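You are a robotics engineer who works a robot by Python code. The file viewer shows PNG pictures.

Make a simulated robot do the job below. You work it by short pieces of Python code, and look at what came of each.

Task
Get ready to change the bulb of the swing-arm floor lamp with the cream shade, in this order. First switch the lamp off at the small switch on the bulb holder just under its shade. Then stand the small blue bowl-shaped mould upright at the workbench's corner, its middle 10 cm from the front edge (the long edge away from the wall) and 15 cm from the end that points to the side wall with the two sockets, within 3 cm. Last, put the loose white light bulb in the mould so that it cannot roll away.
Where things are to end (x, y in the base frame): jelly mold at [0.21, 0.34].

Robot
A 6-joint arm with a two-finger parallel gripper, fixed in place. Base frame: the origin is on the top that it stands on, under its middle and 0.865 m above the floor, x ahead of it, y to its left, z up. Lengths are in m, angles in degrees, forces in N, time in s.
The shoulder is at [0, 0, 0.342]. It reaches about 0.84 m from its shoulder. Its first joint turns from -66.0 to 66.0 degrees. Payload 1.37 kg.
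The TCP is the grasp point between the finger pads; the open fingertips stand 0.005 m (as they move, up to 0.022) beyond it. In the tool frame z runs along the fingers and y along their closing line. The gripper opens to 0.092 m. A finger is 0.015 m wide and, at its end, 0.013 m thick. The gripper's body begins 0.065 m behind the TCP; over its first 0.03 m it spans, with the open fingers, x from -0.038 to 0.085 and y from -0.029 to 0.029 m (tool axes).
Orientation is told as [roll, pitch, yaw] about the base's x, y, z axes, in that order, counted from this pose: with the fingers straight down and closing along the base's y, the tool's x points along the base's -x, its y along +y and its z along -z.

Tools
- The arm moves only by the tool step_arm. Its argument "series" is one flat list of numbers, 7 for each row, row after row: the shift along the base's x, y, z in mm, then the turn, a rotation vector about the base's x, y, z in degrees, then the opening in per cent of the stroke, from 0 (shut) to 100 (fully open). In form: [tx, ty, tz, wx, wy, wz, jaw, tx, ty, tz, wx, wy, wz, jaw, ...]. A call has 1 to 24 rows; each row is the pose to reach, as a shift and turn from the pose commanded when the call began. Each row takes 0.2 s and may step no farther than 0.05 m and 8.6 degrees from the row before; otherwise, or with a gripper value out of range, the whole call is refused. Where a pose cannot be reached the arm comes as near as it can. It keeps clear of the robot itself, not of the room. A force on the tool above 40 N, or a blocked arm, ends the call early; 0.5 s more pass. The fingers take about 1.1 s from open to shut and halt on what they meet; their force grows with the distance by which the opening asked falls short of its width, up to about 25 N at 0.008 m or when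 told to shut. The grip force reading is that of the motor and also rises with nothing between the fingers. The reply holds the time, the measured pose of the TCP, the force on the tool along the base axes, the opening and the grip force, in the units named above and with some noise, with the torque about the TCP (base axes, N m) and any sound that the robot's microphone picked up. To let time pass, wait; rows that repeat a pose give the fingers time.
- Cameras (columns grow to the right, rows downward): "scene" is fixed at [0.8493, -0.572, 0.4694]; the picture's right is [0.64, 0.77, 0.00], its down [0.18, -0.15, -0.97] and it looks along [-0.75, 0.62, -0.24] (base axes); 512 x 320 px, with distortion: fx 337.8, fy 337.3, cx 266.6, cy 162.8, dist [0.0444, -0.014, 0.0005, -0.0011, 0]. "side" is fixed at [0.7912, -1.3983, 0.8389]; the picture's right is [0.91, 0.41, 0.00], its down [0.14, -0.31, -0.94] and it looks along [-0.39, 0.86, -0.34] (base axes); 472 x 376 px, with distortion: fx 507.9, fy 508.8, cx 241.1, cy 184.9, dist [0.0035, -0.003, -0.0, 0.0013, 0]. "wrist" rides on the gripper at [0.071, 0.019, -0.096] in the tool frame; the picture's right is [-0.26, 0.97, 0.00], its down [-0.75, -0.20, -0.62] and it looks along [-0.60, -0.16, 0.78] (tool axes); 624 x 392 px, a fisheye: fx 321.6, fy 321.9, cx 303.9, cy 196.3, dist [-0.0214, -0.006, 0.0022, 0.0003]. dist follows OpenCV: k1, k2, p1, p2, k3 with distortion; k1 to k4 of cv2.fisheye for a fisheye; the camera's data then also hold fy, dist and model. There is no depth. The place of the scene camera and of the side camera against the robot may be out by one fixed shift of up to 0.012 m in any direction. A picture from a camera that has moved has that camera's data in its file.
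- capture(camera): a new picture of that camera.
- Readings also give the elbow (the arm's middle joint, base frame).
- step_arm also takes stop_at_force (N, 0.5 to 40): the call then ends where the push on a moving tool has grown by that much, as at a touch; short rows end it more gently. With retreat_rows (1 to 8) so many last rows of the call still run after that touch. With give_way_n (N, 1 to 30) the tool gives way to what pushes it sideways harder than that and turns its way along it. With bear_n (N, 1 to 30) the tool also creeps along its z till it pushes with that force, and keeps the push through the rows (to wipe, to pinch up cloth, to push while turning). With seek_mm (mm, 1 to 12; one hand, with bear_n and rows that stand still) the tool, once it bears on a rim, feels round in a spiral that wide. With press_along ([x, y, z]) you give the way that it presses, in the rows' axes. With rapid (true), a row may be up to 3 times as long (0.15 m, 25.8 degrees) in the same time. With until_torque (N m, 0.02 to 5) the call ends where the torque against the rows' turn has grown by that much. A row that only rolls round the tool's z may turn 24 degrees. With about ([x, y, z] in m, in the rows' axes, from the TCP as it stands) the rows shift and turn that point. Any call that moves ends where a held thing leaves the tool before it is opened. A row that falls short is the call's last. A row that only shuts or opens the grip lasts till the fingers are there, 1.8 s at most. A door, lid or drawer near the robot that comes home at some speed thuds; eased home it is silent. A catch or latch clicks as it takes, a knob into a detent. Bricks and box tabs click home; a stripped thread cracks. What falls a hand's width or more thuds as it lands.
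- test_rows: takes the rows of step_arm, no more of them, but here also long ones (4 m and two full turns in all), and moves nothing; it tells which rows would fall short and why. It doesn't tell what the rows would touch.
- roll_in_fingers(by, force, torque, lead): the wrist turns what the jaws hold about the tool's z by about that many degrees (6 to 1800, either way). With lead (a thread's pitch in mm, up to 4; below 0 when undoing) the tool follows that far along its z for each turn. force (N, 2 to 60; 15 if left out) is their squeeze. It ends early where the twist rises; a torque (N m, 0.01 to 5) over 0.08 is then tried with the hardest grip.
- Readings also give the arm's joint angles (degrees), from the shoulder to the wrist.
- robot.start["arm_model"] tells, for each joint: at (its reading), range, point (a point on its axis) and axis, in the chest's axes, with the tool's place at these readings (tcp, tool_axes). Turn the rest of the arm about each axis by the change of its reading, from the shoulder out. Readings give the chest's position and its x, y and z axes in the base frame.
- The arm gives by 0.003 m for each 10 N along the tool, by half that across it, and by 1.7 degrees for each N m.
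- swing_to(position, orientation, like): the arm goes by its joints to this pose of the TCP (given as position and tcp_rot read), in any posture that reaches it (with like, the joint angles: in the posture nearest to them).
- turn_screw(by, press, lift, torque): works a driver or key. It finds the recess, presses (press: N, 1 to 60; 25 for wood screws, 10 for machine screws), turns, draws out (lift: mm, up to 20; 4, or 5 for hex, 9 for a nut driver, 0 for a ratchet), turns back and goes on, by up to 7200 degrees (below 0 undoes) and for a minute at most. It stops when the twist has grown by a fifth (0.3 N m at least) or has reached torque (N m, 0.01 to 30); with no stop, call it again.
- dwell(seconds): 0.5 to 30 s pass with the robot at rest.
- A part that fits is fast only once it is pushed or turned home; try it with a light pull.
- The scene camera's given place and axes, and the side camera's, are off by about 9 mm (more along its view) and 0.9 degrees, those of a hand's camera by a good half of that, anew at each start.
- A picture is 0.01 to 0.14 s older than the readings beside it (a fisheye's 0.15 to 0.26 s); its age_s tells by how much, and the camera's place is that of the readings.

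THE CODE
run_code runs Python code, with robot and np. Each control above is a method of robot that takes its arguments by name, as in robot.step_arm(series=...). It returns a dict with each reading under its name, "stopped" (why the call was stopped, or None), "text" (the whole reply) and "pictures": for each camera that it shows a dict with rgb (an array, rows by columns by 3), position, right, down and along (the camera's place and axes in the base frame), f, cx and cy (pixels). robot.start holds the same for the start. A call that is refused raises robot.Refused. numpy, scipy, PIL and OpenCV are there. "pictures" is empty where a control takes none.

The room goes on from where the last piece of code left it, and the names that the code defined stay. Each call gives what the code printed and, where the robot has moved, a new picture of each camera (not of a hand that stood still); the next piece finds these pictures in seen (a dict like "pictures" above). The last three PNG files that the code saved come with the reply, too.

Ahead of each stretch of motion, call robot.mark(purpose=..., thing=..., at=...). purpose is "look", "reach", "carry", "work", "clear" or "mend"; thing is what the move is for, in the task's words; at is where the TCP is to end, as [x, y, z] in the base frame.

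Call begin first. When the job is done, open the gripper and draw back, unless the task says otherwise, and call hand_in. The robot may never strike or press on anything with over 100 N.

Request:
begin()

```text
The code runs in /workdir/runs/start0.
time: 0.0
position: [0.3943, 0.0184, 0.4961]
tcp_rot: [0.0, -0.2, 0.0]
ft_force: [0.3, -0.2, -1.3]
wrist_torque: [0.02, 0.01, 0.04]
finger_gap: 0.092
finger_force: 0.1
joint angles: [-2.4, 13.2, 0.0, 81.5, 0.0, 85.2, 2.4]
elbow: [0.1088, 0.0046, 0.6858]
chest position: [0.0008, 0.0003, 0.3415]
chest axes: [[1.0, 0.0004, 0.0], [-0.0004, 1.0, 0.0], [0.0, 0.0, 1.0]]
at 0 s; pictures: scene, wrist, side
```

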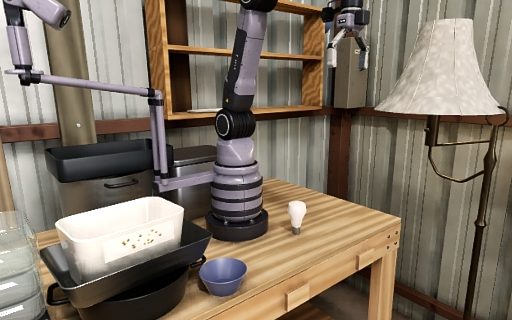

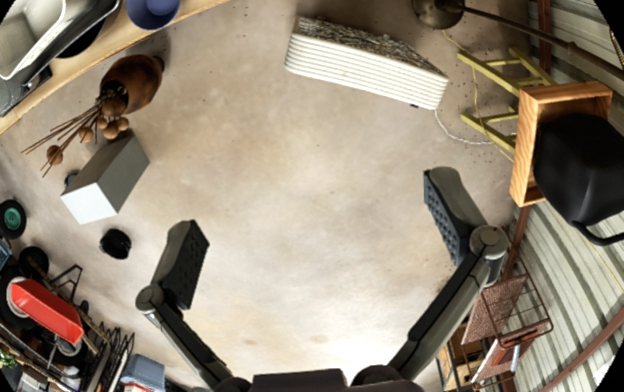

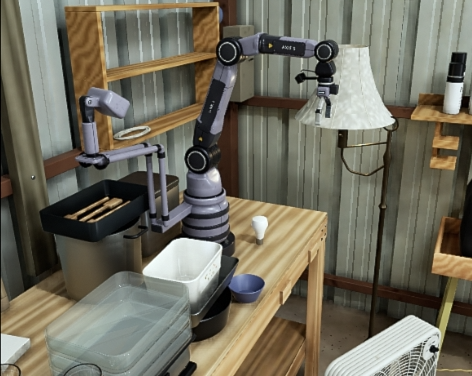

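```python
import cv2, json
from PIL import Image
print(robot.start.keys())
print(robot.start['arm_model'])
P=robot.start['pictures']
for k,v in P.items():
    print(k,{a:b for a,b in v.items() if a!='rgb'})
def save(p,name,box=None,s=3):
    im=Image.fromarray(p['rgb'] if isinstance(p,dict) else p)
    if box: im=im.crop(box)
    im=im.resize((int(im.width*s),int(im.height*s)),Image.BICUBIC); im.save(name)
save(P['scene'],'a.png',s=3);save(P['side'],'b.png',s=3);save(P['wrist'],'c.png',s=2.5)
```

```text
dict_keys(['stopped', 'text', 'time', 'position', 'tcp_rot', 'ft_force', 'wrist_torque', 'finger_gap', 'finger_force', 'joint angles', 'elbow', 'chest position', 'chest axes', 'pictures', 'arm_model'])
{'at': [-2.43, 13.21, 0.0, 81.51, 0.03, 85.22, 2.44], 'range': [[-64.0, 64.0], [-84.0, 118.0], [0.0, 0.0], [2.0, 147.0], [-164.0, 164.0], [-115.0, 115.0], [-172.0, 172.0]], 'point': [[0.0, 0.0, -0.122], [0.0, 0.0, 0.0], [0.0245, 0.001, 0.1047], [0.1115, 0.0047, 0.342], [0.2037, 0.0086, 0.3649], [0.3943, 0.0167, 0.3492], [0.3944, 0.0168, 0.2812]], 'axis': [[0.0, 0.0, -1.0], [-0.0424, 0.9991, 0.0], [0.0, 0.0, 0.0], [-0.0424, 0.9991, 0.0], [0.9957, 0.0423, -0.0822], [-0.0424, 0.9991, 0.0005], [0.0011, 0.0006, -1.0]], 'slides': [False, False, False, False, False, False, False], 'tcp': [0.3946, 0.0169, 0.1552], 'tool_axes': [[-1.0, 0.0002, -0.0011], [0.0002, 1.0, 0.0006], [0.0011, 0.0006, -1.0]]}
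scene {'position': array([ 0.8493, -0.572 ,  0.4694]), 'right': array([0.6378, 0.7702, 0.    ]), 'down': array([ 0.182 , -0.1508, -0.9717]), 'along': array([-0.7484,  0.6197, -0.2364]), 'f': 337.8, 'cx': 266.6, 'cy': 162.8, 'fy': 337.3, 'dist': array([ 0.0444, -0.014 ,  0.0005, -0.0011,  0.    ]), 'model': 'radial', 'age_s': 0.063}
wrist {'position': array([0.3247, 0.0361, 0.5933]), 'right': array([ 2.618e-01,  9.651e-01, -9.000e-04]), 'down': array([ 0.7532, -0.2038,  0.6254]), 'along': array([ 0.6034, -0.1643, -0.7804]), 'f': 321.6, 'cx': 303.9, 'cy': 196.3, 'fy': 321.9, 'dist': array([-0.0214, -0.006 ,  0.0022,  0.0003]), 'model': 'fisheye', 'age_s': 0.235}
side {'position': array([ 0.7912, -1.3983,  0.8389]), 'right': array([0.9121, 0.4099, 0.    ]), 'down': array([ 0.1394, -0.3102, -0.9404]), 'along': array([-0.3855,  0.8577, -0.3401]), 'f': 507.9, 'cx': 241.1, 'cy': 184.9, 'fy': 508.8, 'dist': array([ 0.0035, -0.003 , -0.    ,  0.0013,  0.    ]), 'model': 'radial', 'age_s': 0.092}
at 0 s; pictures: a.png, b.png, c.png
```

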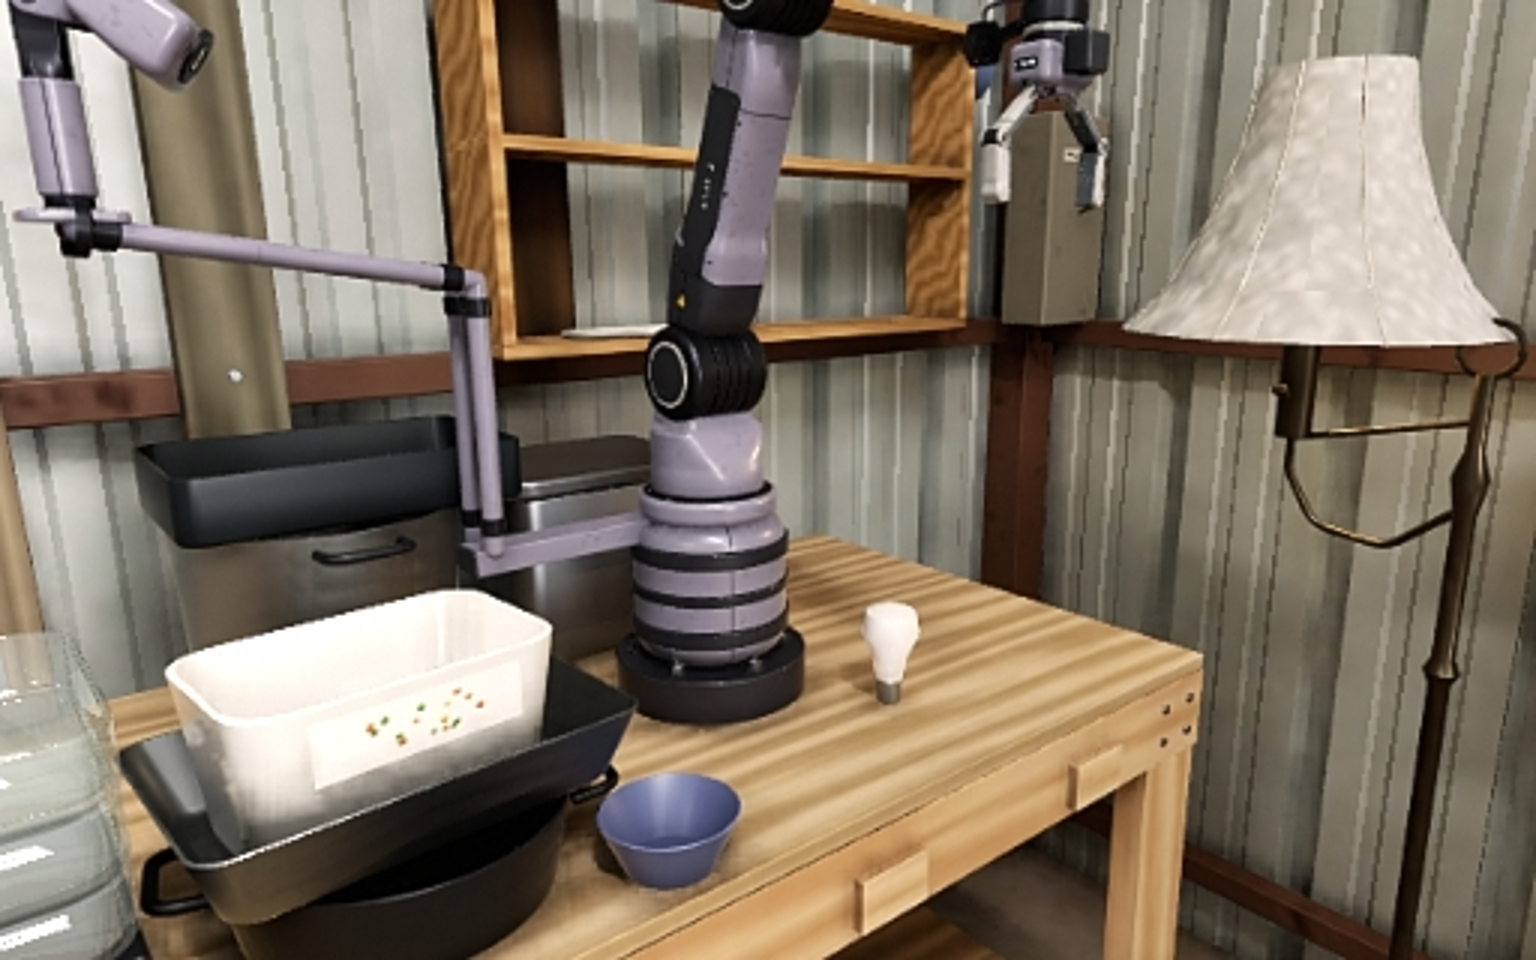

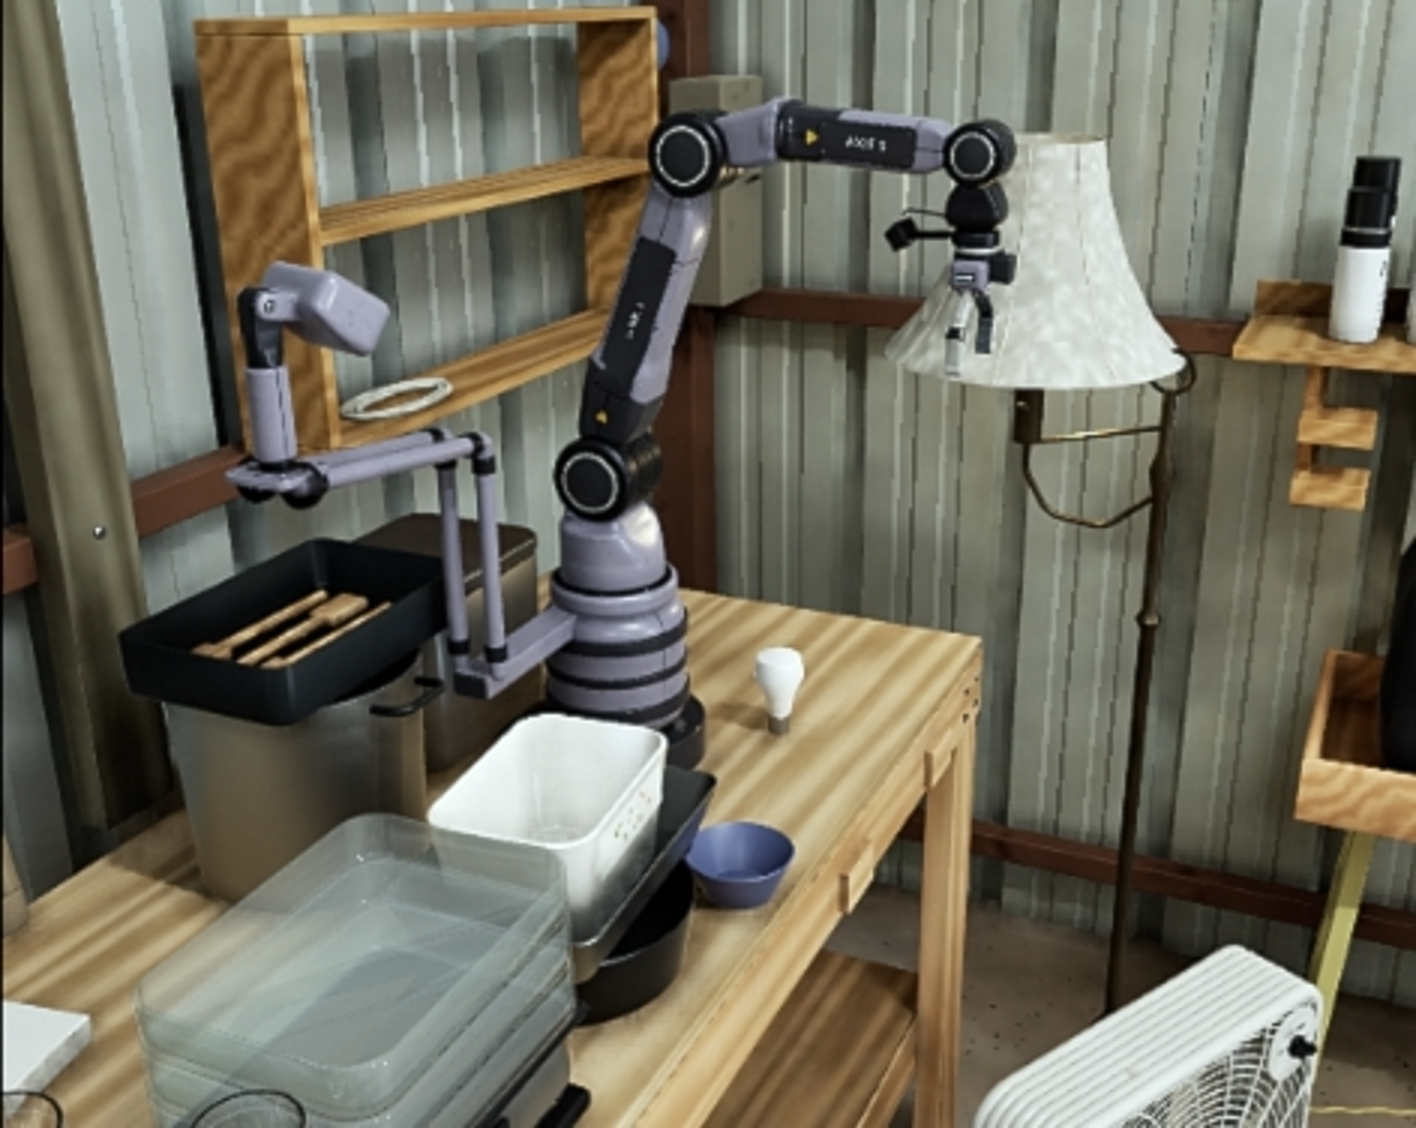

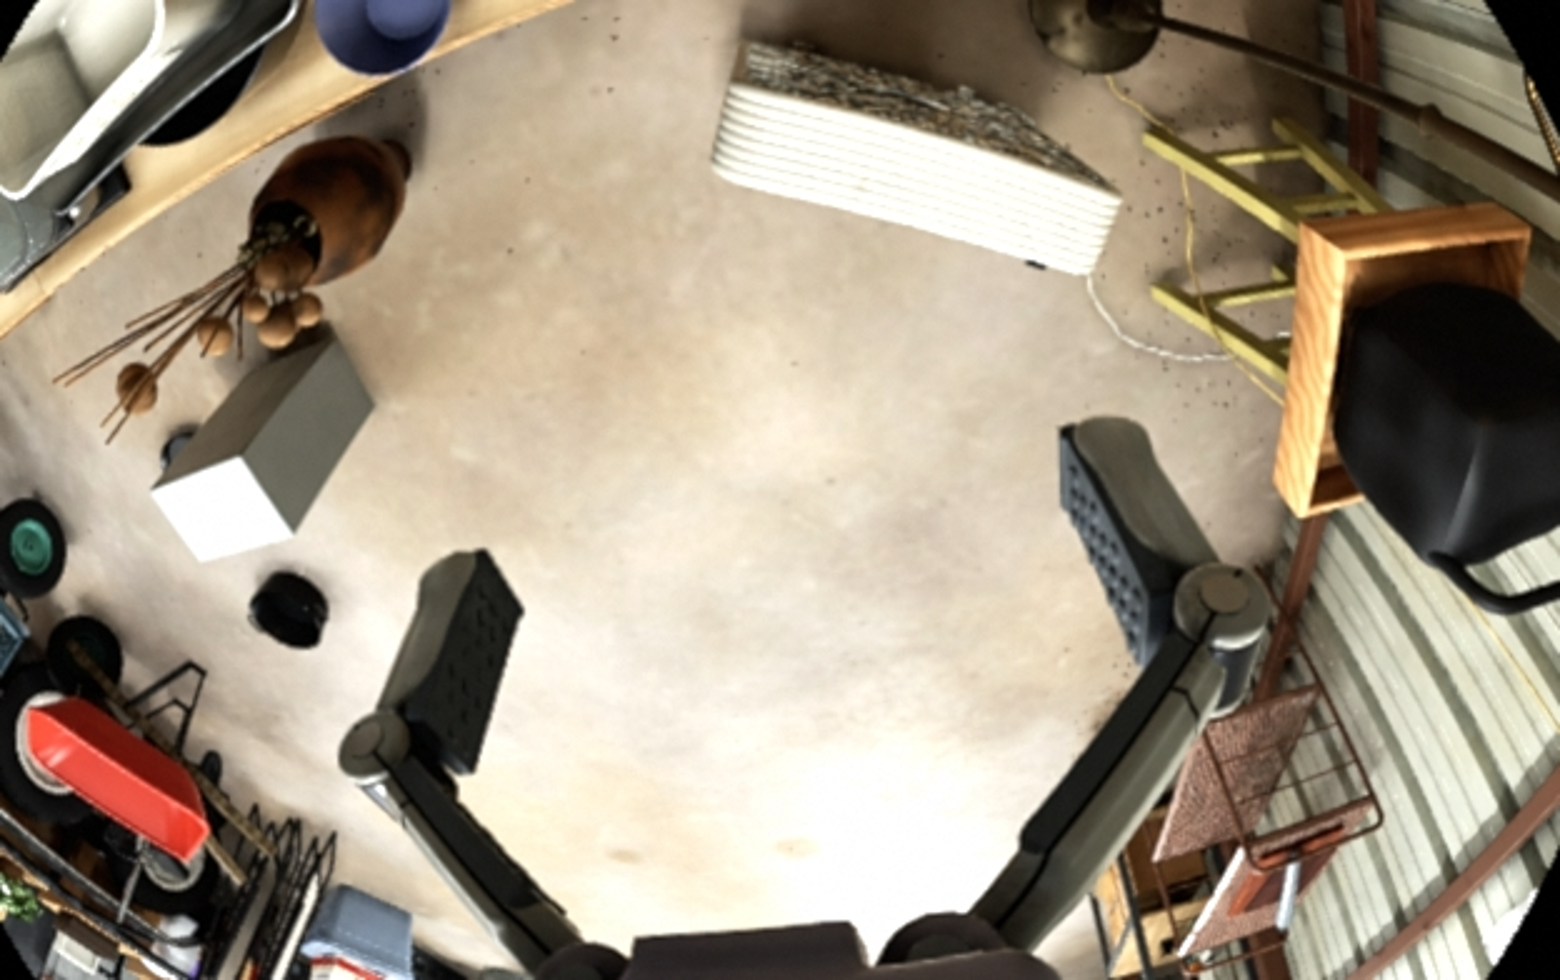

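```python
def avg(cam,n=8):
    ps=[robot.capture(camera=cam)['pictures'][cam] for i in range(n)]
    p=dict(ps[-1]); p['rgb']=np.clip(np.mean([q['rgb'].astype(float) for q in ps],0),0,255).astype(np.uint8)
    for k in ['position','right','down','along']: p[k]=np.mean([q[k] for q in ps],0)
    return p
def KR(p):
    K=np.array([[p['f'],0,p['cx']],[0,p.get('fy',p['f']),p['cy']],[0,0,1.]])
    R=np.array([p['right'],p['down'],p['along']])
    return K,R
def ray(p,u,v):
    K,R=KR(p); pt=np.array([[[u,v]]],float)
    if p['model']=='fisheye': n=cv2.fisheye.undistortPoints(pt,K,np.array(p['dist']))[0,0]
    else: n=cv2.undistortPoints(pt,K,np.array(p['dist']))[0,0]
    d=R.T@np.array([n[0],n[1],1]); return np.array(p['position']),d/np.linalg.norm(d)
def proj(p,X):
    K,R=KR(p); X=np.atleast_2d(X).astype(float); c=(X-p['position'])@R.T
    if p['model']=='fisheye': o=cv2.fisheye.projectPoints(c[:,None,:],np.zeros(3),np.zeros(3),K,np.array(p['dist']))[0]
    else: o=cv2.projectPoints(c,np.zeros(3),np.zeros(3),K,np.array(p['dist']))[0]
    return o.reshape(-1,2)
def tri(*rs):
    A=np.zeros((3,3));b=np.zeros(3)
    for o,d in rs:
        M=np.eye(3)-np.outer(d,d);A+=M;b+=M@o
    X=np.linalg.solve(A,b)
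    return X,[round(float(np.linalg.norm(np.cross(X-o,d))),4) for o,d in rs]
def onz(p,u,v,z):
    o,d=ray(p,u,v); return o+d*(z-o[2])/d[2]
def zoom(p,name,box,s,gamma=1,marks=None,grid=10):
    from PIL import ImageDraw
    a=(255*(p['rgb']/255.)**gamma).astype(np.uint8)
    im=Image.fromarray(a).crop(box); im=im.resize((im.width*s,im.height*s),Image.BICUBIC)
    d=ImageDraw.Draw(im)
    for u in range((box[0]//grid+1)*grid,box[2],grid):
        x=(u-box[0]+.5)*s; d.line([x,0,x,8],fill=(255,0,0)); d.text((x+2,8),str(u),fill=(255,0,0))
    for v in range((box[1]//grid+1)*grid,box[3],grid):
        y=(v-box[1]+.5)*s; d.line([0,y,8,y],fill=(255,0,0)); d.text((10,y-5),str(v),fill=(255,0,0))
    if marks is not None:
        for u,v in marks:
            x=(u-box[0]+.5)*s;y=(v-box[1]+.5)*s; d.ellipse([x-2,y-2,x+2,y+2],fill=(0,255,0))
    if name: im.save(name)
    return im
np.set_printoptions(precision=4,suppress=True)
S0=avg('scene');D0=avg('side');W0=avg('wrist',3)
zoom(S0,'a.png',(405,95,512,195),10,.6);zoom(D0,'b.png',(315,110,415,190),12,.6)
print(robot.capture(camera='scene')['text'])
```

```text
taken
at 0 s; pictures: a.png, b.png
```

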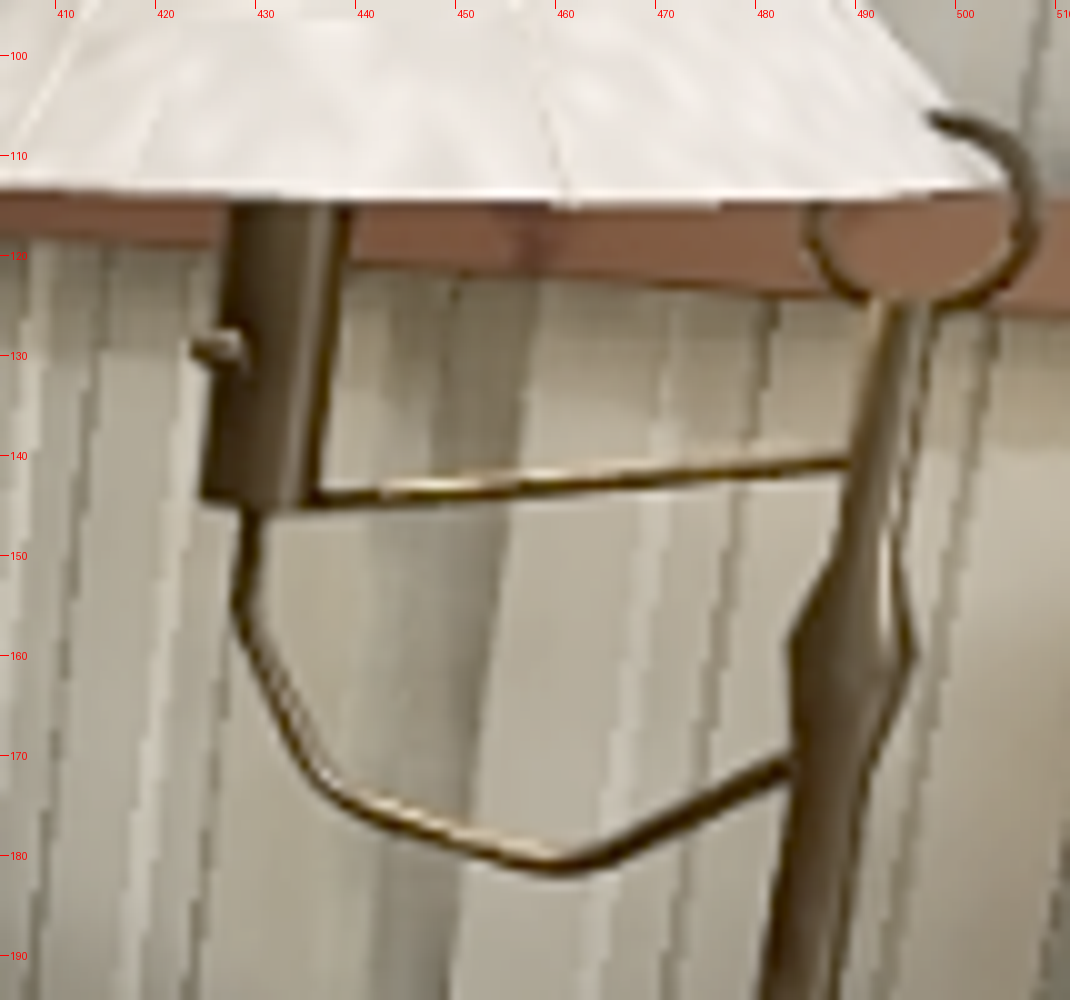

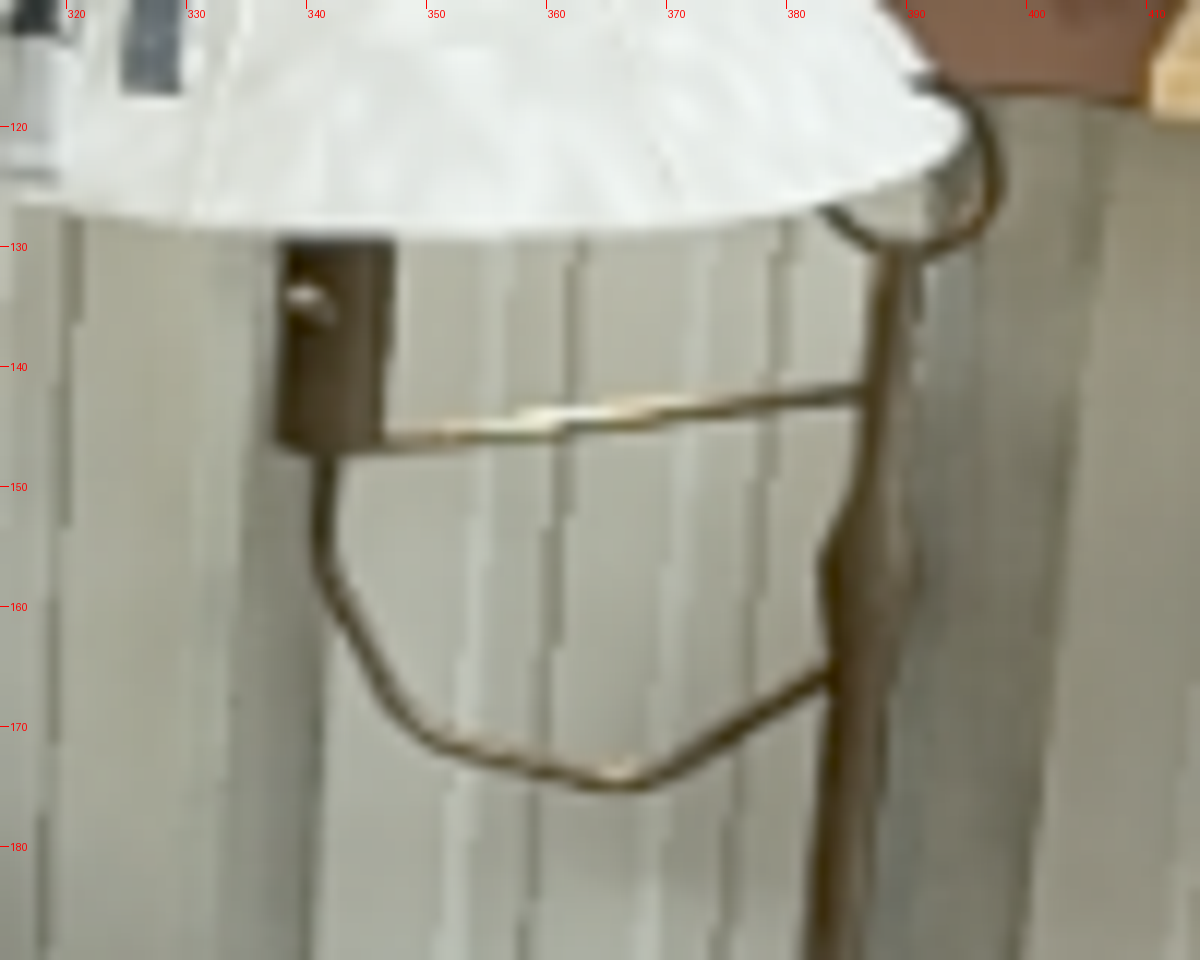

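```python
pairs={'switch':((425.5,129.3),(339.6,134.5)),'holderbot':((430.2,145),(341.8,146.3)),'armpole':((491.5,140.6),(388.4,142)),'low':((460.5,181.2),(366.5,174.5)),
'polebulge':((489.8,160),(387,156.5)),'knob':((480,224),(382.8,206.7)),'corner':((400.3,218),(326.6,212)),'bulbbase':((296,233.3),(259.3,243.5)),'bulbtop':((296.5,202),(259.5,217.5)),'mould':((222.7,269.5),(246.5,283.3)),
'ftipL':((332,67.5),(317.5,124.5)),'ftipR':((362,70),(327.3,117))}
for k,(a,b) in pairs.items(): print(k,*tri(ray(S0,*a),ray(D0,*b)))
print(onz(S0,400.3,218,0),onz(D0,326.6,212,0),onz(S0,296,233.3,0),onz(D0,259.3,243.5,0))
zoom(S0,'a.png',(185,190,325,305),8,.8);zoom(D0,'b.png',(205,200,345,315),8,.8)
tp=np.array([0.3943,0.0184,0.4961])
m=[tp,tp+[0,.046,-.005],tp+[0,-.046,-.005],[0,0,.342],[0.1115,0.0047,0.684],[.3943,.0167,.691]]
i1=zoom(S0,None,(190,0,390,150),5,.8,proj(S0,m));i2=zoom(D0,None,(170,20,370,180),5,.8,proj(D0,m))
im=Image.new('RGB',(1000,1550));im.paste(i1,(0,0));im.paste(i2,(0,750));im.save('c.png')
```

```text
switch [0.3387 0.532  0.3294] [0.0179, 0.0179]
holderbot [0.3452 0.5611 0.2749] [0.0173, 0.0173]
armpole [0.5211 0.5563 0.3135] [0.0191, 0.0191]
low [0.4592 0.5318 0.1812] [0.0157, 0.0157]
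polebulge [0.5239 0.5524 0.257 ] [0.0178, 0.0178]
knob [0.5475 0.4518 0.0914] [0.0125, 0.0125]
corner [0.3483 0.3932 0.0583] [0.0116, 0.0116]
bulbbase [0.1948 0.0839 0.0374] [0.0064, 0.0064]
bulbtop [0.1924 0.0866 0.1341] [0.0069, 0.0069]
mould [ 0.2807 -0.2241  0.0729] [0.0017, 0.0017]
ftipL [ 0.4075 -0.0336  0.5029] [0.0107, 0.0107]
ftipR [0.406  0.0693 0.5018] [0.0132, 0.0132]
[0.2921 0.4973 0.    ] [0.3082 0.5586 0.    ] [0.1489 0.1285 0.    ] [0.1611 0.167  0.    ]
at 0 s; pictures: a.png, b.png, c.png
```

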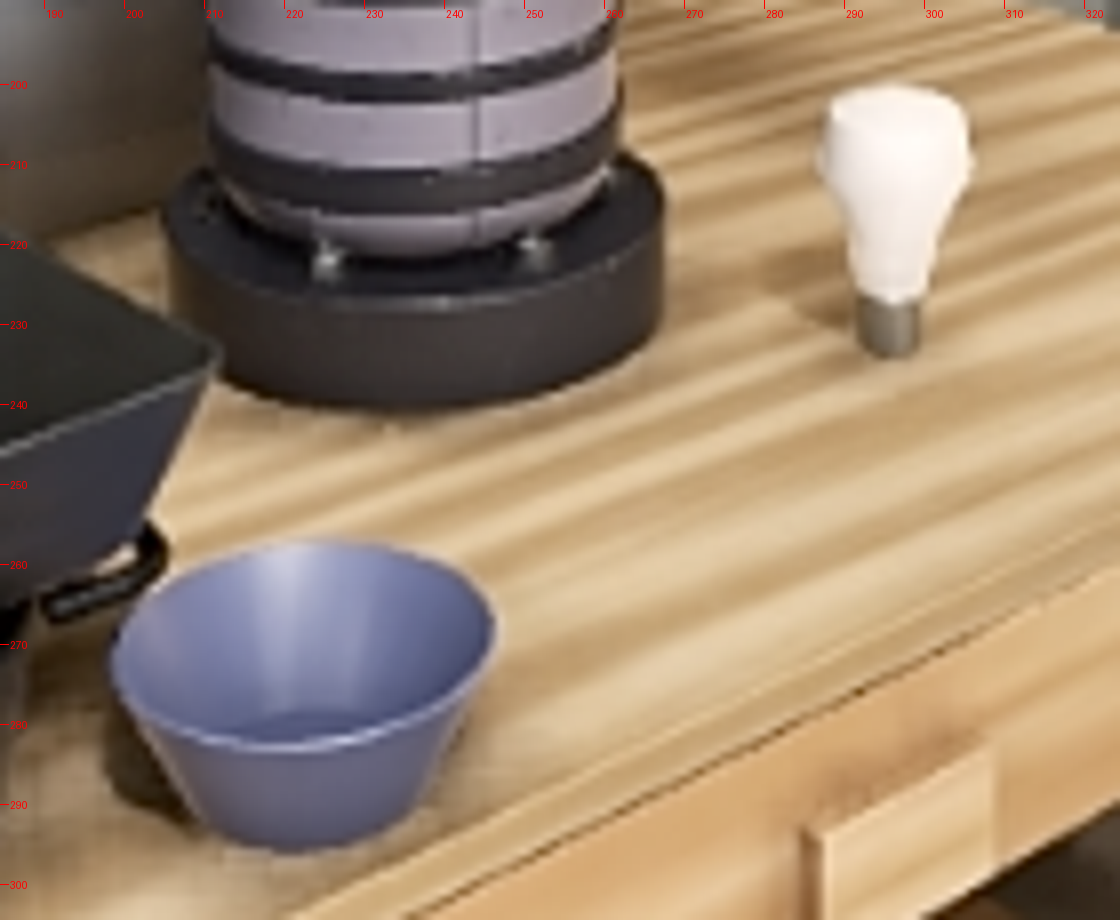

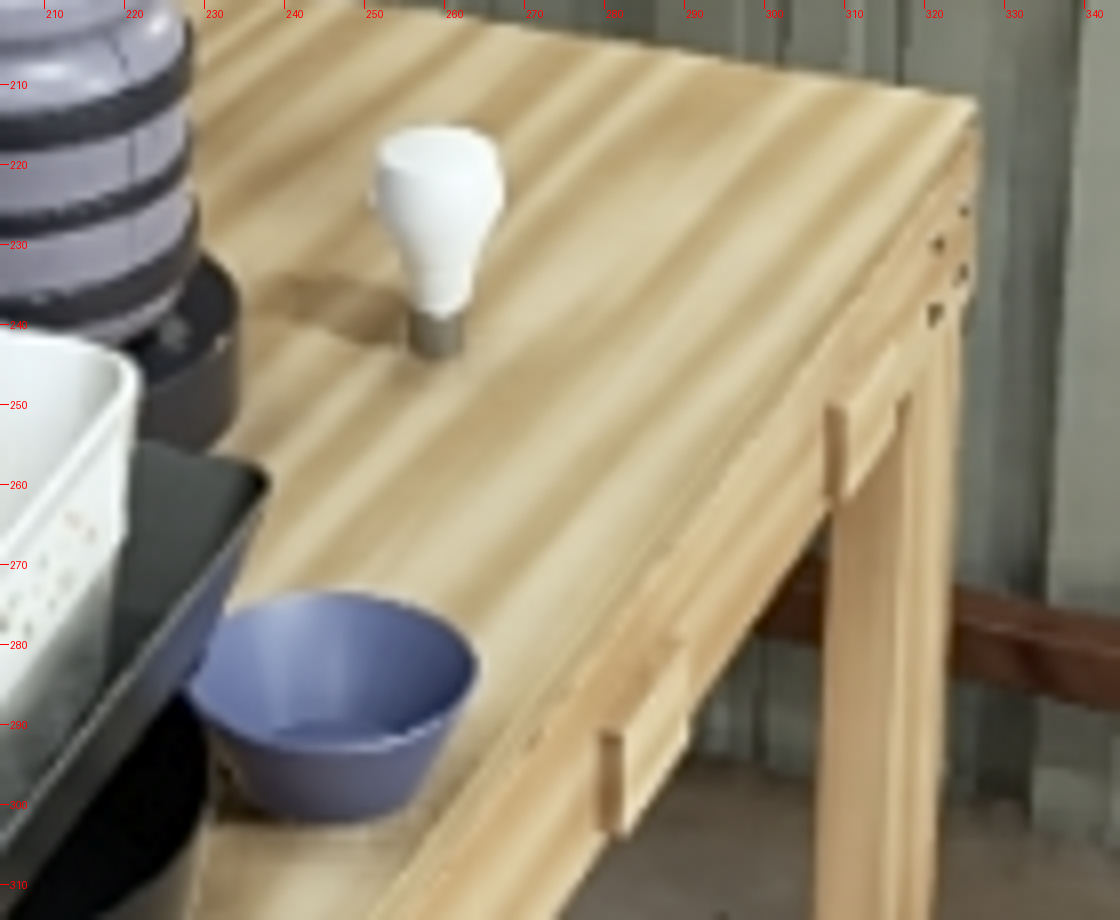

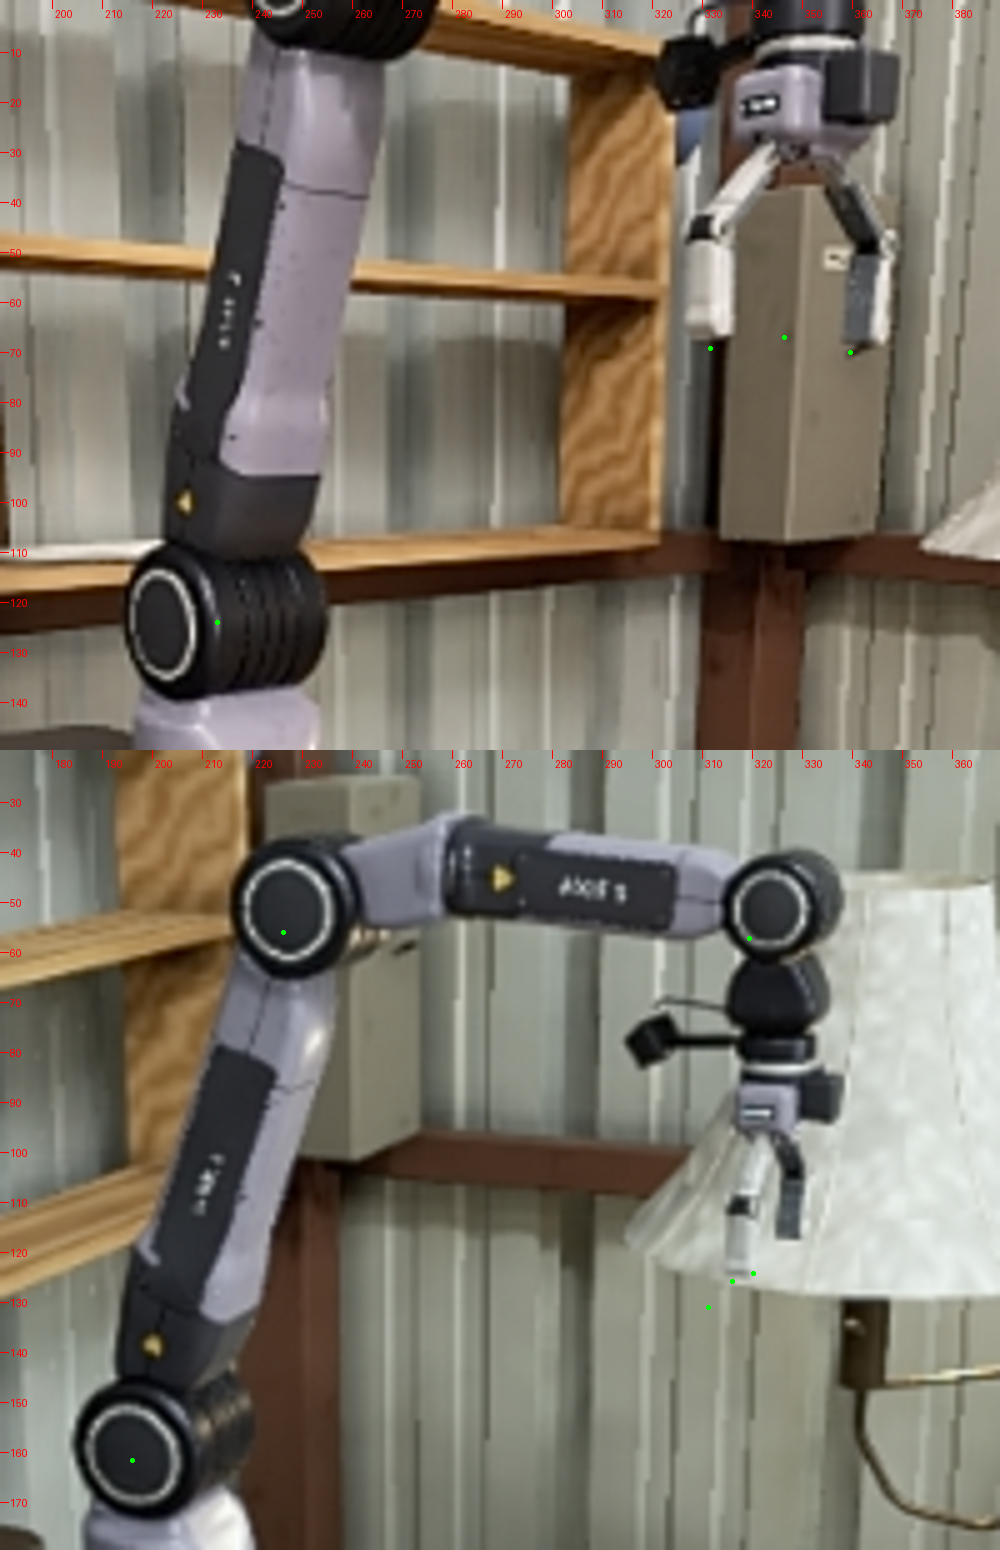

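```python
from scipy.optimize import least_squares
from scipy.spatial.transform import Rotation as Rot
def adj(p,x):
    q=dict(p); R=Rot.from_rotvec(x[3:6]).as_matrix()
    q['position']=p['position']+x[:3]
    for k in ['right','down','along']: q[k]=R@p[k]
    return q
obs={k:v for k,v in pairs.items() if not k.startswith('ftip')}
obs['bulbbase']=((295.6,232.6),(259,243.2)); obs['bulbtop']=((296.4,202.7),(259.3,218))
obs['mould']=((222.5,270),(246.2,283.3))
obs['fL']=((333.8,67.3),(318,124.2));obs['fR']=((360.7,68.8),(327.1,117.2))
obs['shcap']=((222,124.5),(195.5,160))
obs['h1']=((287.3,294),(282.3,290.7));obs['h2']=((308.7,283),(290.7,279))
obs['elcap']=(None,(226.5,51.5));obs['wrcap']=(None,(323.7,50.8))
obs['tray']=((212.3,233.8),(238,259.3))
obs['basec']=((236.1,216.5),None)
ax=np.array([-0.0424,0.9991,0])
pri={'fL':([.3943,-.0276,.4911],[.001,.002,.002]),'fR':([.3943,.0644,.4911],[.001,.002,.002]),'corner':([.31,.49,0],[.01,.01,.001]),'bulbbase':([0,0,0],[9,9,.001]),
 'shcap':(np.array([0,0,.342])-.055*ax,[.001,.01,.001]),'elcap':(np.array([0.1115,0.0047,.684])-.05*ax,[.002,.01,.002]),'wrcap':(np.array([.3943,.0167,.691])-.04*ax,[.002,.01,.002]),'basec':([0,0,.045],[.001,.001,.01])}
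names=list(obs)
X0=[pri[k][0] if (obs[k][0] is None or obs[k][1] is None) else tri(ray(S0,*obs[k][0]),ray(D0,*obs[k][1]))[0] for k in names]
def res(x):
    s=adj(S0,x[:6]);d=adj(D0,x[6:12]);r=[x[:3]/.008,x[3:6]/.01,x[6:9]/.008,x[9:12]/.01]
    X=x[12:].reshape(-1,3)
    for k,Xi in zip(names,X):
        for c,o in zip((s,d),obs[k]):
            if o is not None: r.append((proj(c,Xi)[0]-o)/.5)
        if k in pri: r.append((Xi-pri[k][0])/np.array(pri[k][1]))
    return np.concatenate(r)
sol=least_squares(res,np.r_[np.zeros(12),np.ravel(X0)])
print(sol.cost,sol.x[:12]); C=np.linalg.inv(sol.jac.T@sol.jac); sd=np.sqrt(np.diag(C))[12:].reshape(-1,3)
for k,X,s in zip(names,sol.x[12:].reshape(-1,3),sd): print(k,X,s)
xs,xd=sol.x[:6],sol.x[6:12]; S=adj(S0,xs);D=adj(D0,xd)
```

```text
10.612041084726805 [ 0.0034 -0.0136 -0.0059  0.0052  0.0003 -0.0038 -0.0051  0.0041 -0.0036
 -0.0119  0.0013  0.0091]
switch [0.3121 0.574  0.3067] [0.0053 0.0131 0.0034]
holderbot [0.3145 0.6168 0.2471] [0.0058 0.0148 0.0041]
armpole [0.5005 0.6022 0.2894] [0.0047 0.0173 0.0041]
low [0.4232 0.6261 0.137 ] [0.0058 0.0181 0.0059]
polebulge [0.4987 0.6206 0.2252] [0.005  0.0188 0.0051]
knob [0.504  0.6057 0.0151] [0.0057 0.021  0.0084]
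corner [0.2998 0.4883 0.0001] [0.0033 0.0054 0.001 ]
bulbbase [0.1544 0.119  0.0001] [0.0031 0.0037 0.001 ]
bulbtop [0.1563 0.1168 0.1009] [0.0043 0.0056 0.0031]
mould [ 0.2545 -0.2151  0.0448] [0.0038 0.0037 0.0033]
fL [ 0.3943 -0.0271  0.4921] [0.0009 0.0017 0.0012]
fR [0.3942 0.0646 0.4918] [0.0009 0.0017 0.0012]
shcap [ 0.0023 -0.0472  0.3417] [0.001  0.0024 0.0009]
h1 [ 0.3138 -0.0661 -0.0507] [0.0041 0.0052 0.0042]
h2 [ 0.3156  0.0093 -0.0497] [0.0042 0.0058 0.0043]
elcap [ 0.1143 -0.0393  0.683 ] [0.0019 0.0053 0.0014]
wrcap [ 0.3965 -0.0169  0.692 ] [0.0017 0.0068 0.0015]
tray [ 0.2342 -0.2272  0.1285] [0.0035 0.0034 0.0027]
basec [-0.0001 -0.0002  0.037 ] [0.001  0.001  0.0025]
at 0 s; pictures: none, as the robot has not moved
```

```python
am=robot.start['arm_model']; CH=np.array([0,0,.3415])
def fk(q,pts=False):
    T=np.eye(4);out=[]
    for i in range(7):
        a=np.array(am['axis'][i]);p=np.array(am['point'][i])
        out.append(T[:3,:3]@p+T[:3,3]+CH)
        if np.linalg.norm(a)<.1: continue
        R=Rot.from_rotvec(a/np.linalg.norm(a)*np.radians(q[i]-am['at'][i])).as_matrix()
        M=np.eye(4);M[:3,:3]=R;M[:3,3]=p-R@p;T=T@M
    pos=T[:3,:3]@am['tcp']+T[:3,3]+CH;R=T[:3,:3]@np.array(am['tool_axes']).T
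    return (pos,R,np.array(out)) if pts else (pos,R)
R0=np.diag([-1.,1,-1])
def rpy2R(r): return Rot.from_euler('xyz',r,degrees=True).as_matrix()@R0
def R2rpy(R): return Rot.from_matrix(R@R0.T).as_euler('xyz',degrees=True)
def Rzx(z,x):
    z=np.array(z,float);z/=np.linalg.norm(z);x=np.array(x,float);x-=z*(x@z);x/=np.linalg.norm(x);return np.c_[x,np.cross(z,x),z]
def ik(pos,R,q0):
    idx=[0,1,3,4,5,6];q0=np.array(q0,float)
    def f(v):
        q=np.zeros(7);q[idx]=v;p,r=fk(q);return np.r_[(p-pos)*1000,np.degrees(Rot.from_matrix(r@R.T).as_rotvec())*3,(v-q0[idx])*.002]
    s=least_squares(f,q0[idx]);q=np.zeros(7);q[idx]=s.x;return q,round(float(np.linalg.norm(s.fun[:6])),2)
th=np.linspace(0,2*np.pi,720)
def circ(c,r,t=th): return np.c_[c[0]+r*np.cos(t),c[1]+r*np.sin(t),np.full_like(t,c[2])]
def fitcirc(data,x0):
    def f(x):
        r=[]
        for p,pts in data:
            uv=proj(p,circ(x[:3],x[3],np.linspace(0,2*np.pi,3000)))
            for a in pts:
                i=np.argmin(np.linalg.norm(uv[:-1]-a,axis=1));t=uv[i+1]-uv[i];t/=np.linalg.norm(t);e=np.array(a)-uv[i];r.append(t[0]*e[1]-t[1]*e[0])
        return r
    s=least_squares(f,x0,diff_step=1e-3,x_scale=.01);return s.x,np.round(s.fun,1)
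sh=fitcirc([(S,[(374.5,109),(405,113.3),(430,114.2),(460,114.8),(490,114),(505,112.5)]),(D,[(294.7,117),(315,126),(335,128.5),(355,129),(380,127),(395,120)])],[.315,.61,.39,.2]);print(sh)
mo=fitcirc([(S,[(198.3,272.5),(205,262.5),(224,256.8),(240,261),(246.4,268),(238,278.5),(220,283.3),(204,280)]),(D,[(228.2,284.5),(235,275.5),(246,273.2),(258,276),(264.3,283),(258,290.8),(246,293.6),(234,291)]),(W0,[(126,7),(132,21),(150,29.5),(169,22.5),(179.5,4)])],[.2545,-.215,.045,.055]);print(mo)
print('tray',tri(ray(S,212.3,233.8),ray(D,238,259.3),ray(W0,119,3)))
qs=np.array(robot.start['joint angles'])
Rs=Rzx([0,1,0],[0,0,-1])
for y in [.44,.5,.56]:
    q,e=ik(np.array([.312,y,.305]),Rs,[-45,50,0,100,45,-60,-30]);print(y,q,e,fk(q,True)[2][[3,5]])
print(R2rpy(Rs))
i1=zoom(S0,None,(360,0,512,150),5,.8,proj(S,circ(sh[0][:3],sh[0][3])[::12]));i1.save('a.png')
zoom(W0,'b.png',(0,0,240,120),5,.7,proj(W0,circ(mo[0][:3],mo[0][3])[::20]))
```

```text
(array([0.3171, 0.6075, 0.3721, 0.1973]), array([-0.1,  0.5,  0.1,  0. , -0.4, -0.1, -0. ,  0.1,  0. , -0.2, -0.1,
        0.2]))
(array([ 0.2597, -0.2183,  0.0494,  0.0546]), array([-0.5, -0.1,  0.5, -0.7, -0.3, -0.8, -0.3, -0.4,  0.6,  0.3,  0.2,
       -0.8, -1.8, -0.7,  0.3,  0.6, -0.6,  0.1,  0.9,  1.3,  0.7]))
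tray (array([ 0.243 , -0.2339,  0.1325]), [0.0028, 0.0052, 0.0046])
0.44 [-38.2475  46.9622   0.     115.3413 -53.0906 -79.1489  14.0681] 0.0 [[0.2221 0.175  0.5639]
 [0.3121 0.246  0.3049]]
0.5 [-44.4367  49.8859   0.     105.8846 -48.1944 -73.2974  17.8139] 0.0 [[0.2098 0.2057 0.5491]
 [0.3121 0.306  0.3049]]
0.56 [-49.5468  53.8102   0.      94.5253 -45.0474 -66.4514  21.8088] 0.0 [[0.1994 0.2338 0.5285]
 [0.3121 0.366  0.3049]]
solution.py:74: UserWarning: Gimbal lock detected. Setting third angle to zero since it is not possible to uniquely determine all angles.
[ 90. -90.   0.]
at 0 s; pictures: a.png, b.png
```

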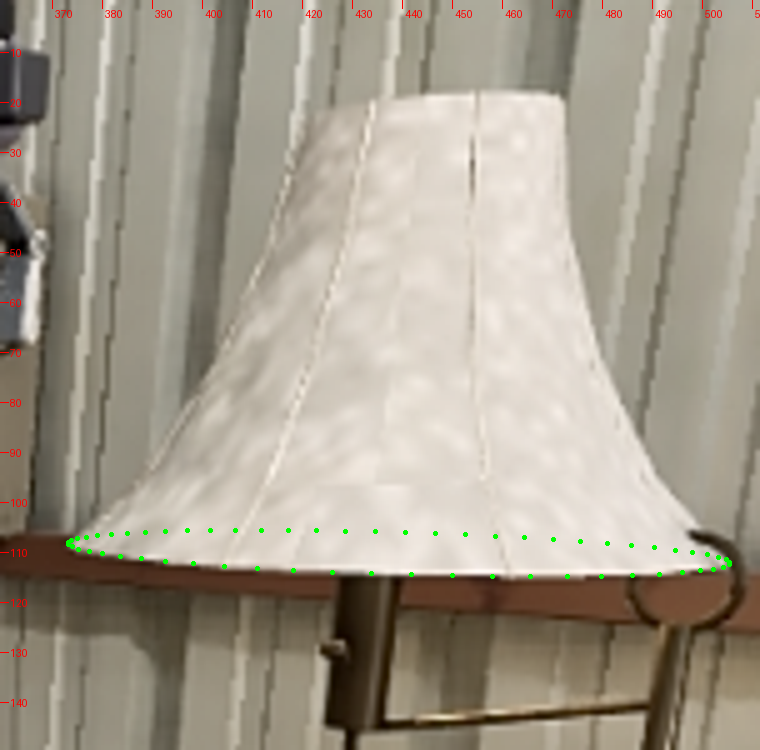

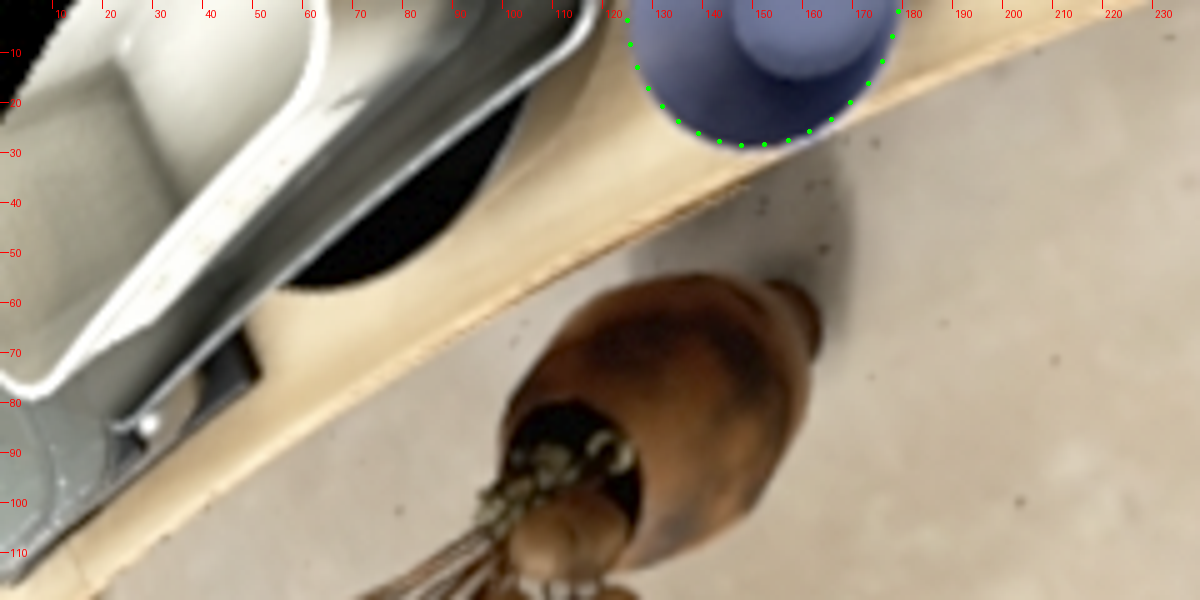

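```python
import warnings; warnings.filterwarnings('ignore')
p1=np.array([.312,.38,.303])
q1,e=ik(p1,Rs,[-45,50,0,100,-45,-60,10]);print(q1,e)
def shade_d(X):
    X=np.atleast_2d(X);r=np.hypot(X[:,0]-.317,X[:,1]-.6075)
    prof=np.array([[.197,.372],[.15,.42],[.115,.48],[.09,.56],[.08,.69]]);t=np.linspace(0,4,60)
    pr=np.c_[np.interp(t,range(5),prof[:,0]),np.interp(t,range(5),prof[:,1])]
    return np.min(np.hypot(r[:,None]-pr[:,0],X[:,2,None]-pr[:,1]))
HP=np.array([[x,y,z] for x in(-.008,.008) for y in (-.06,.06) for z in (.005,-.04)]+[[x,y,z] for x in(-.04,.1) for y in (-.04,.045) for z in (-.065,-.1,-.13)]+[[x,y,z] for x in(-.035,.035) for y in (-.04,.04) for z in (-.16,-.2)])
for t in np.linspace(0,1,11):
    p,R=fk(qs+(q1-qs)*t);H=p+HP@R.T;print(round(t,1),p,R[:,2],round(shade_d(H),3),round(H[:,2].min(),3))
```

```text
[-30.7951  45.2373   0.     122.9721 -59.7353 -83.9909  10.1669] 0.0
0.0 [0.3947 0.0166 0.4968] [ 0.0018  0.0001 -1.    ] 0.359 0.492
0.1 [0.4449 0.022  0.4575] [ 0.1772 -0.0808 -0.9809] 0.351 0.446
0.2 [0.4893 0.0378 0.4241] [ 0.3546 -0.1129 -0.9282] 0.339 0.406
0.3 [0.5249 0.067  0.3954] [ 0.5182 -0.0772 -0.8517] 0.317 0.373
0.4 [0.5477 0.1098 0.3697] [ 0.6461  0.0327 -0.7626] 0.284 0.344
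0.5 [0.5532 0.1639 0.3462] [ 0.7139  0.2074 -0.6688] 0.241 0.308
0.6 [0.5383 0.2239 0.325 ] [ 0.7029  0.4226 -0.5722] 0.193 0.272
0.7 [0.5022 0.2825 0.3077] [ 0.6065  0.6434 -0.4672] 0.142 0.242
0.8 [0.4478 0.3319 0.2967] [ 0.4354  0.8322 -0.3433] 0.101 0.218
0.9 [0.3813 0.3656 0.2947] [ 0.2189  0.9572 -0.1895] 0.081 0.205
1.0 [0.312 0.38  0.303] [-0.  1. -0.] 0.069 0.203
at 0 s; pictures: none, as the robot has not moved
```

```python
robot.mark(purpose='reach',thing='small switch on the bulb holder',at=[.312,.56,.305])
r=robot.swing_to(position=p1.tolist(),orientation=[0,-90,90],like=q1.tolist());print(r['text'])
cp,cR=p1.copy(),Rs.copy()
W1=avg('wrist',5);S1=avg('scene');D1=avg('side');r1=r
save(W1,'a.png',s=2.5)
```

```text
time: 4.2
position: [0.3126, 0.3805, 0.3038]
tcp_rot: [63.0, -89.9, 26.7]
ft_force: [-0.5, -0.4, 0.8]
wrist_torque: [-0.04, 0.02, 0.0]
finger_gap: 0.092
finger_force: 0.1
joint angles: [-30.9, 45.2, 0.0, 123.1, -59.4, -84.0, 10.1]
elbow: [0.2388, 0.1416, 0.5727]
chest position: [0.0008, 0.0003, 0.3415]
chest axes: [[1.0, 0.0, 0.0], [0.0, 1.0, 0.0], [0.0, 0.0, 1.0]]
at 4 s; pictures: scene, wrist, side, a.png
```

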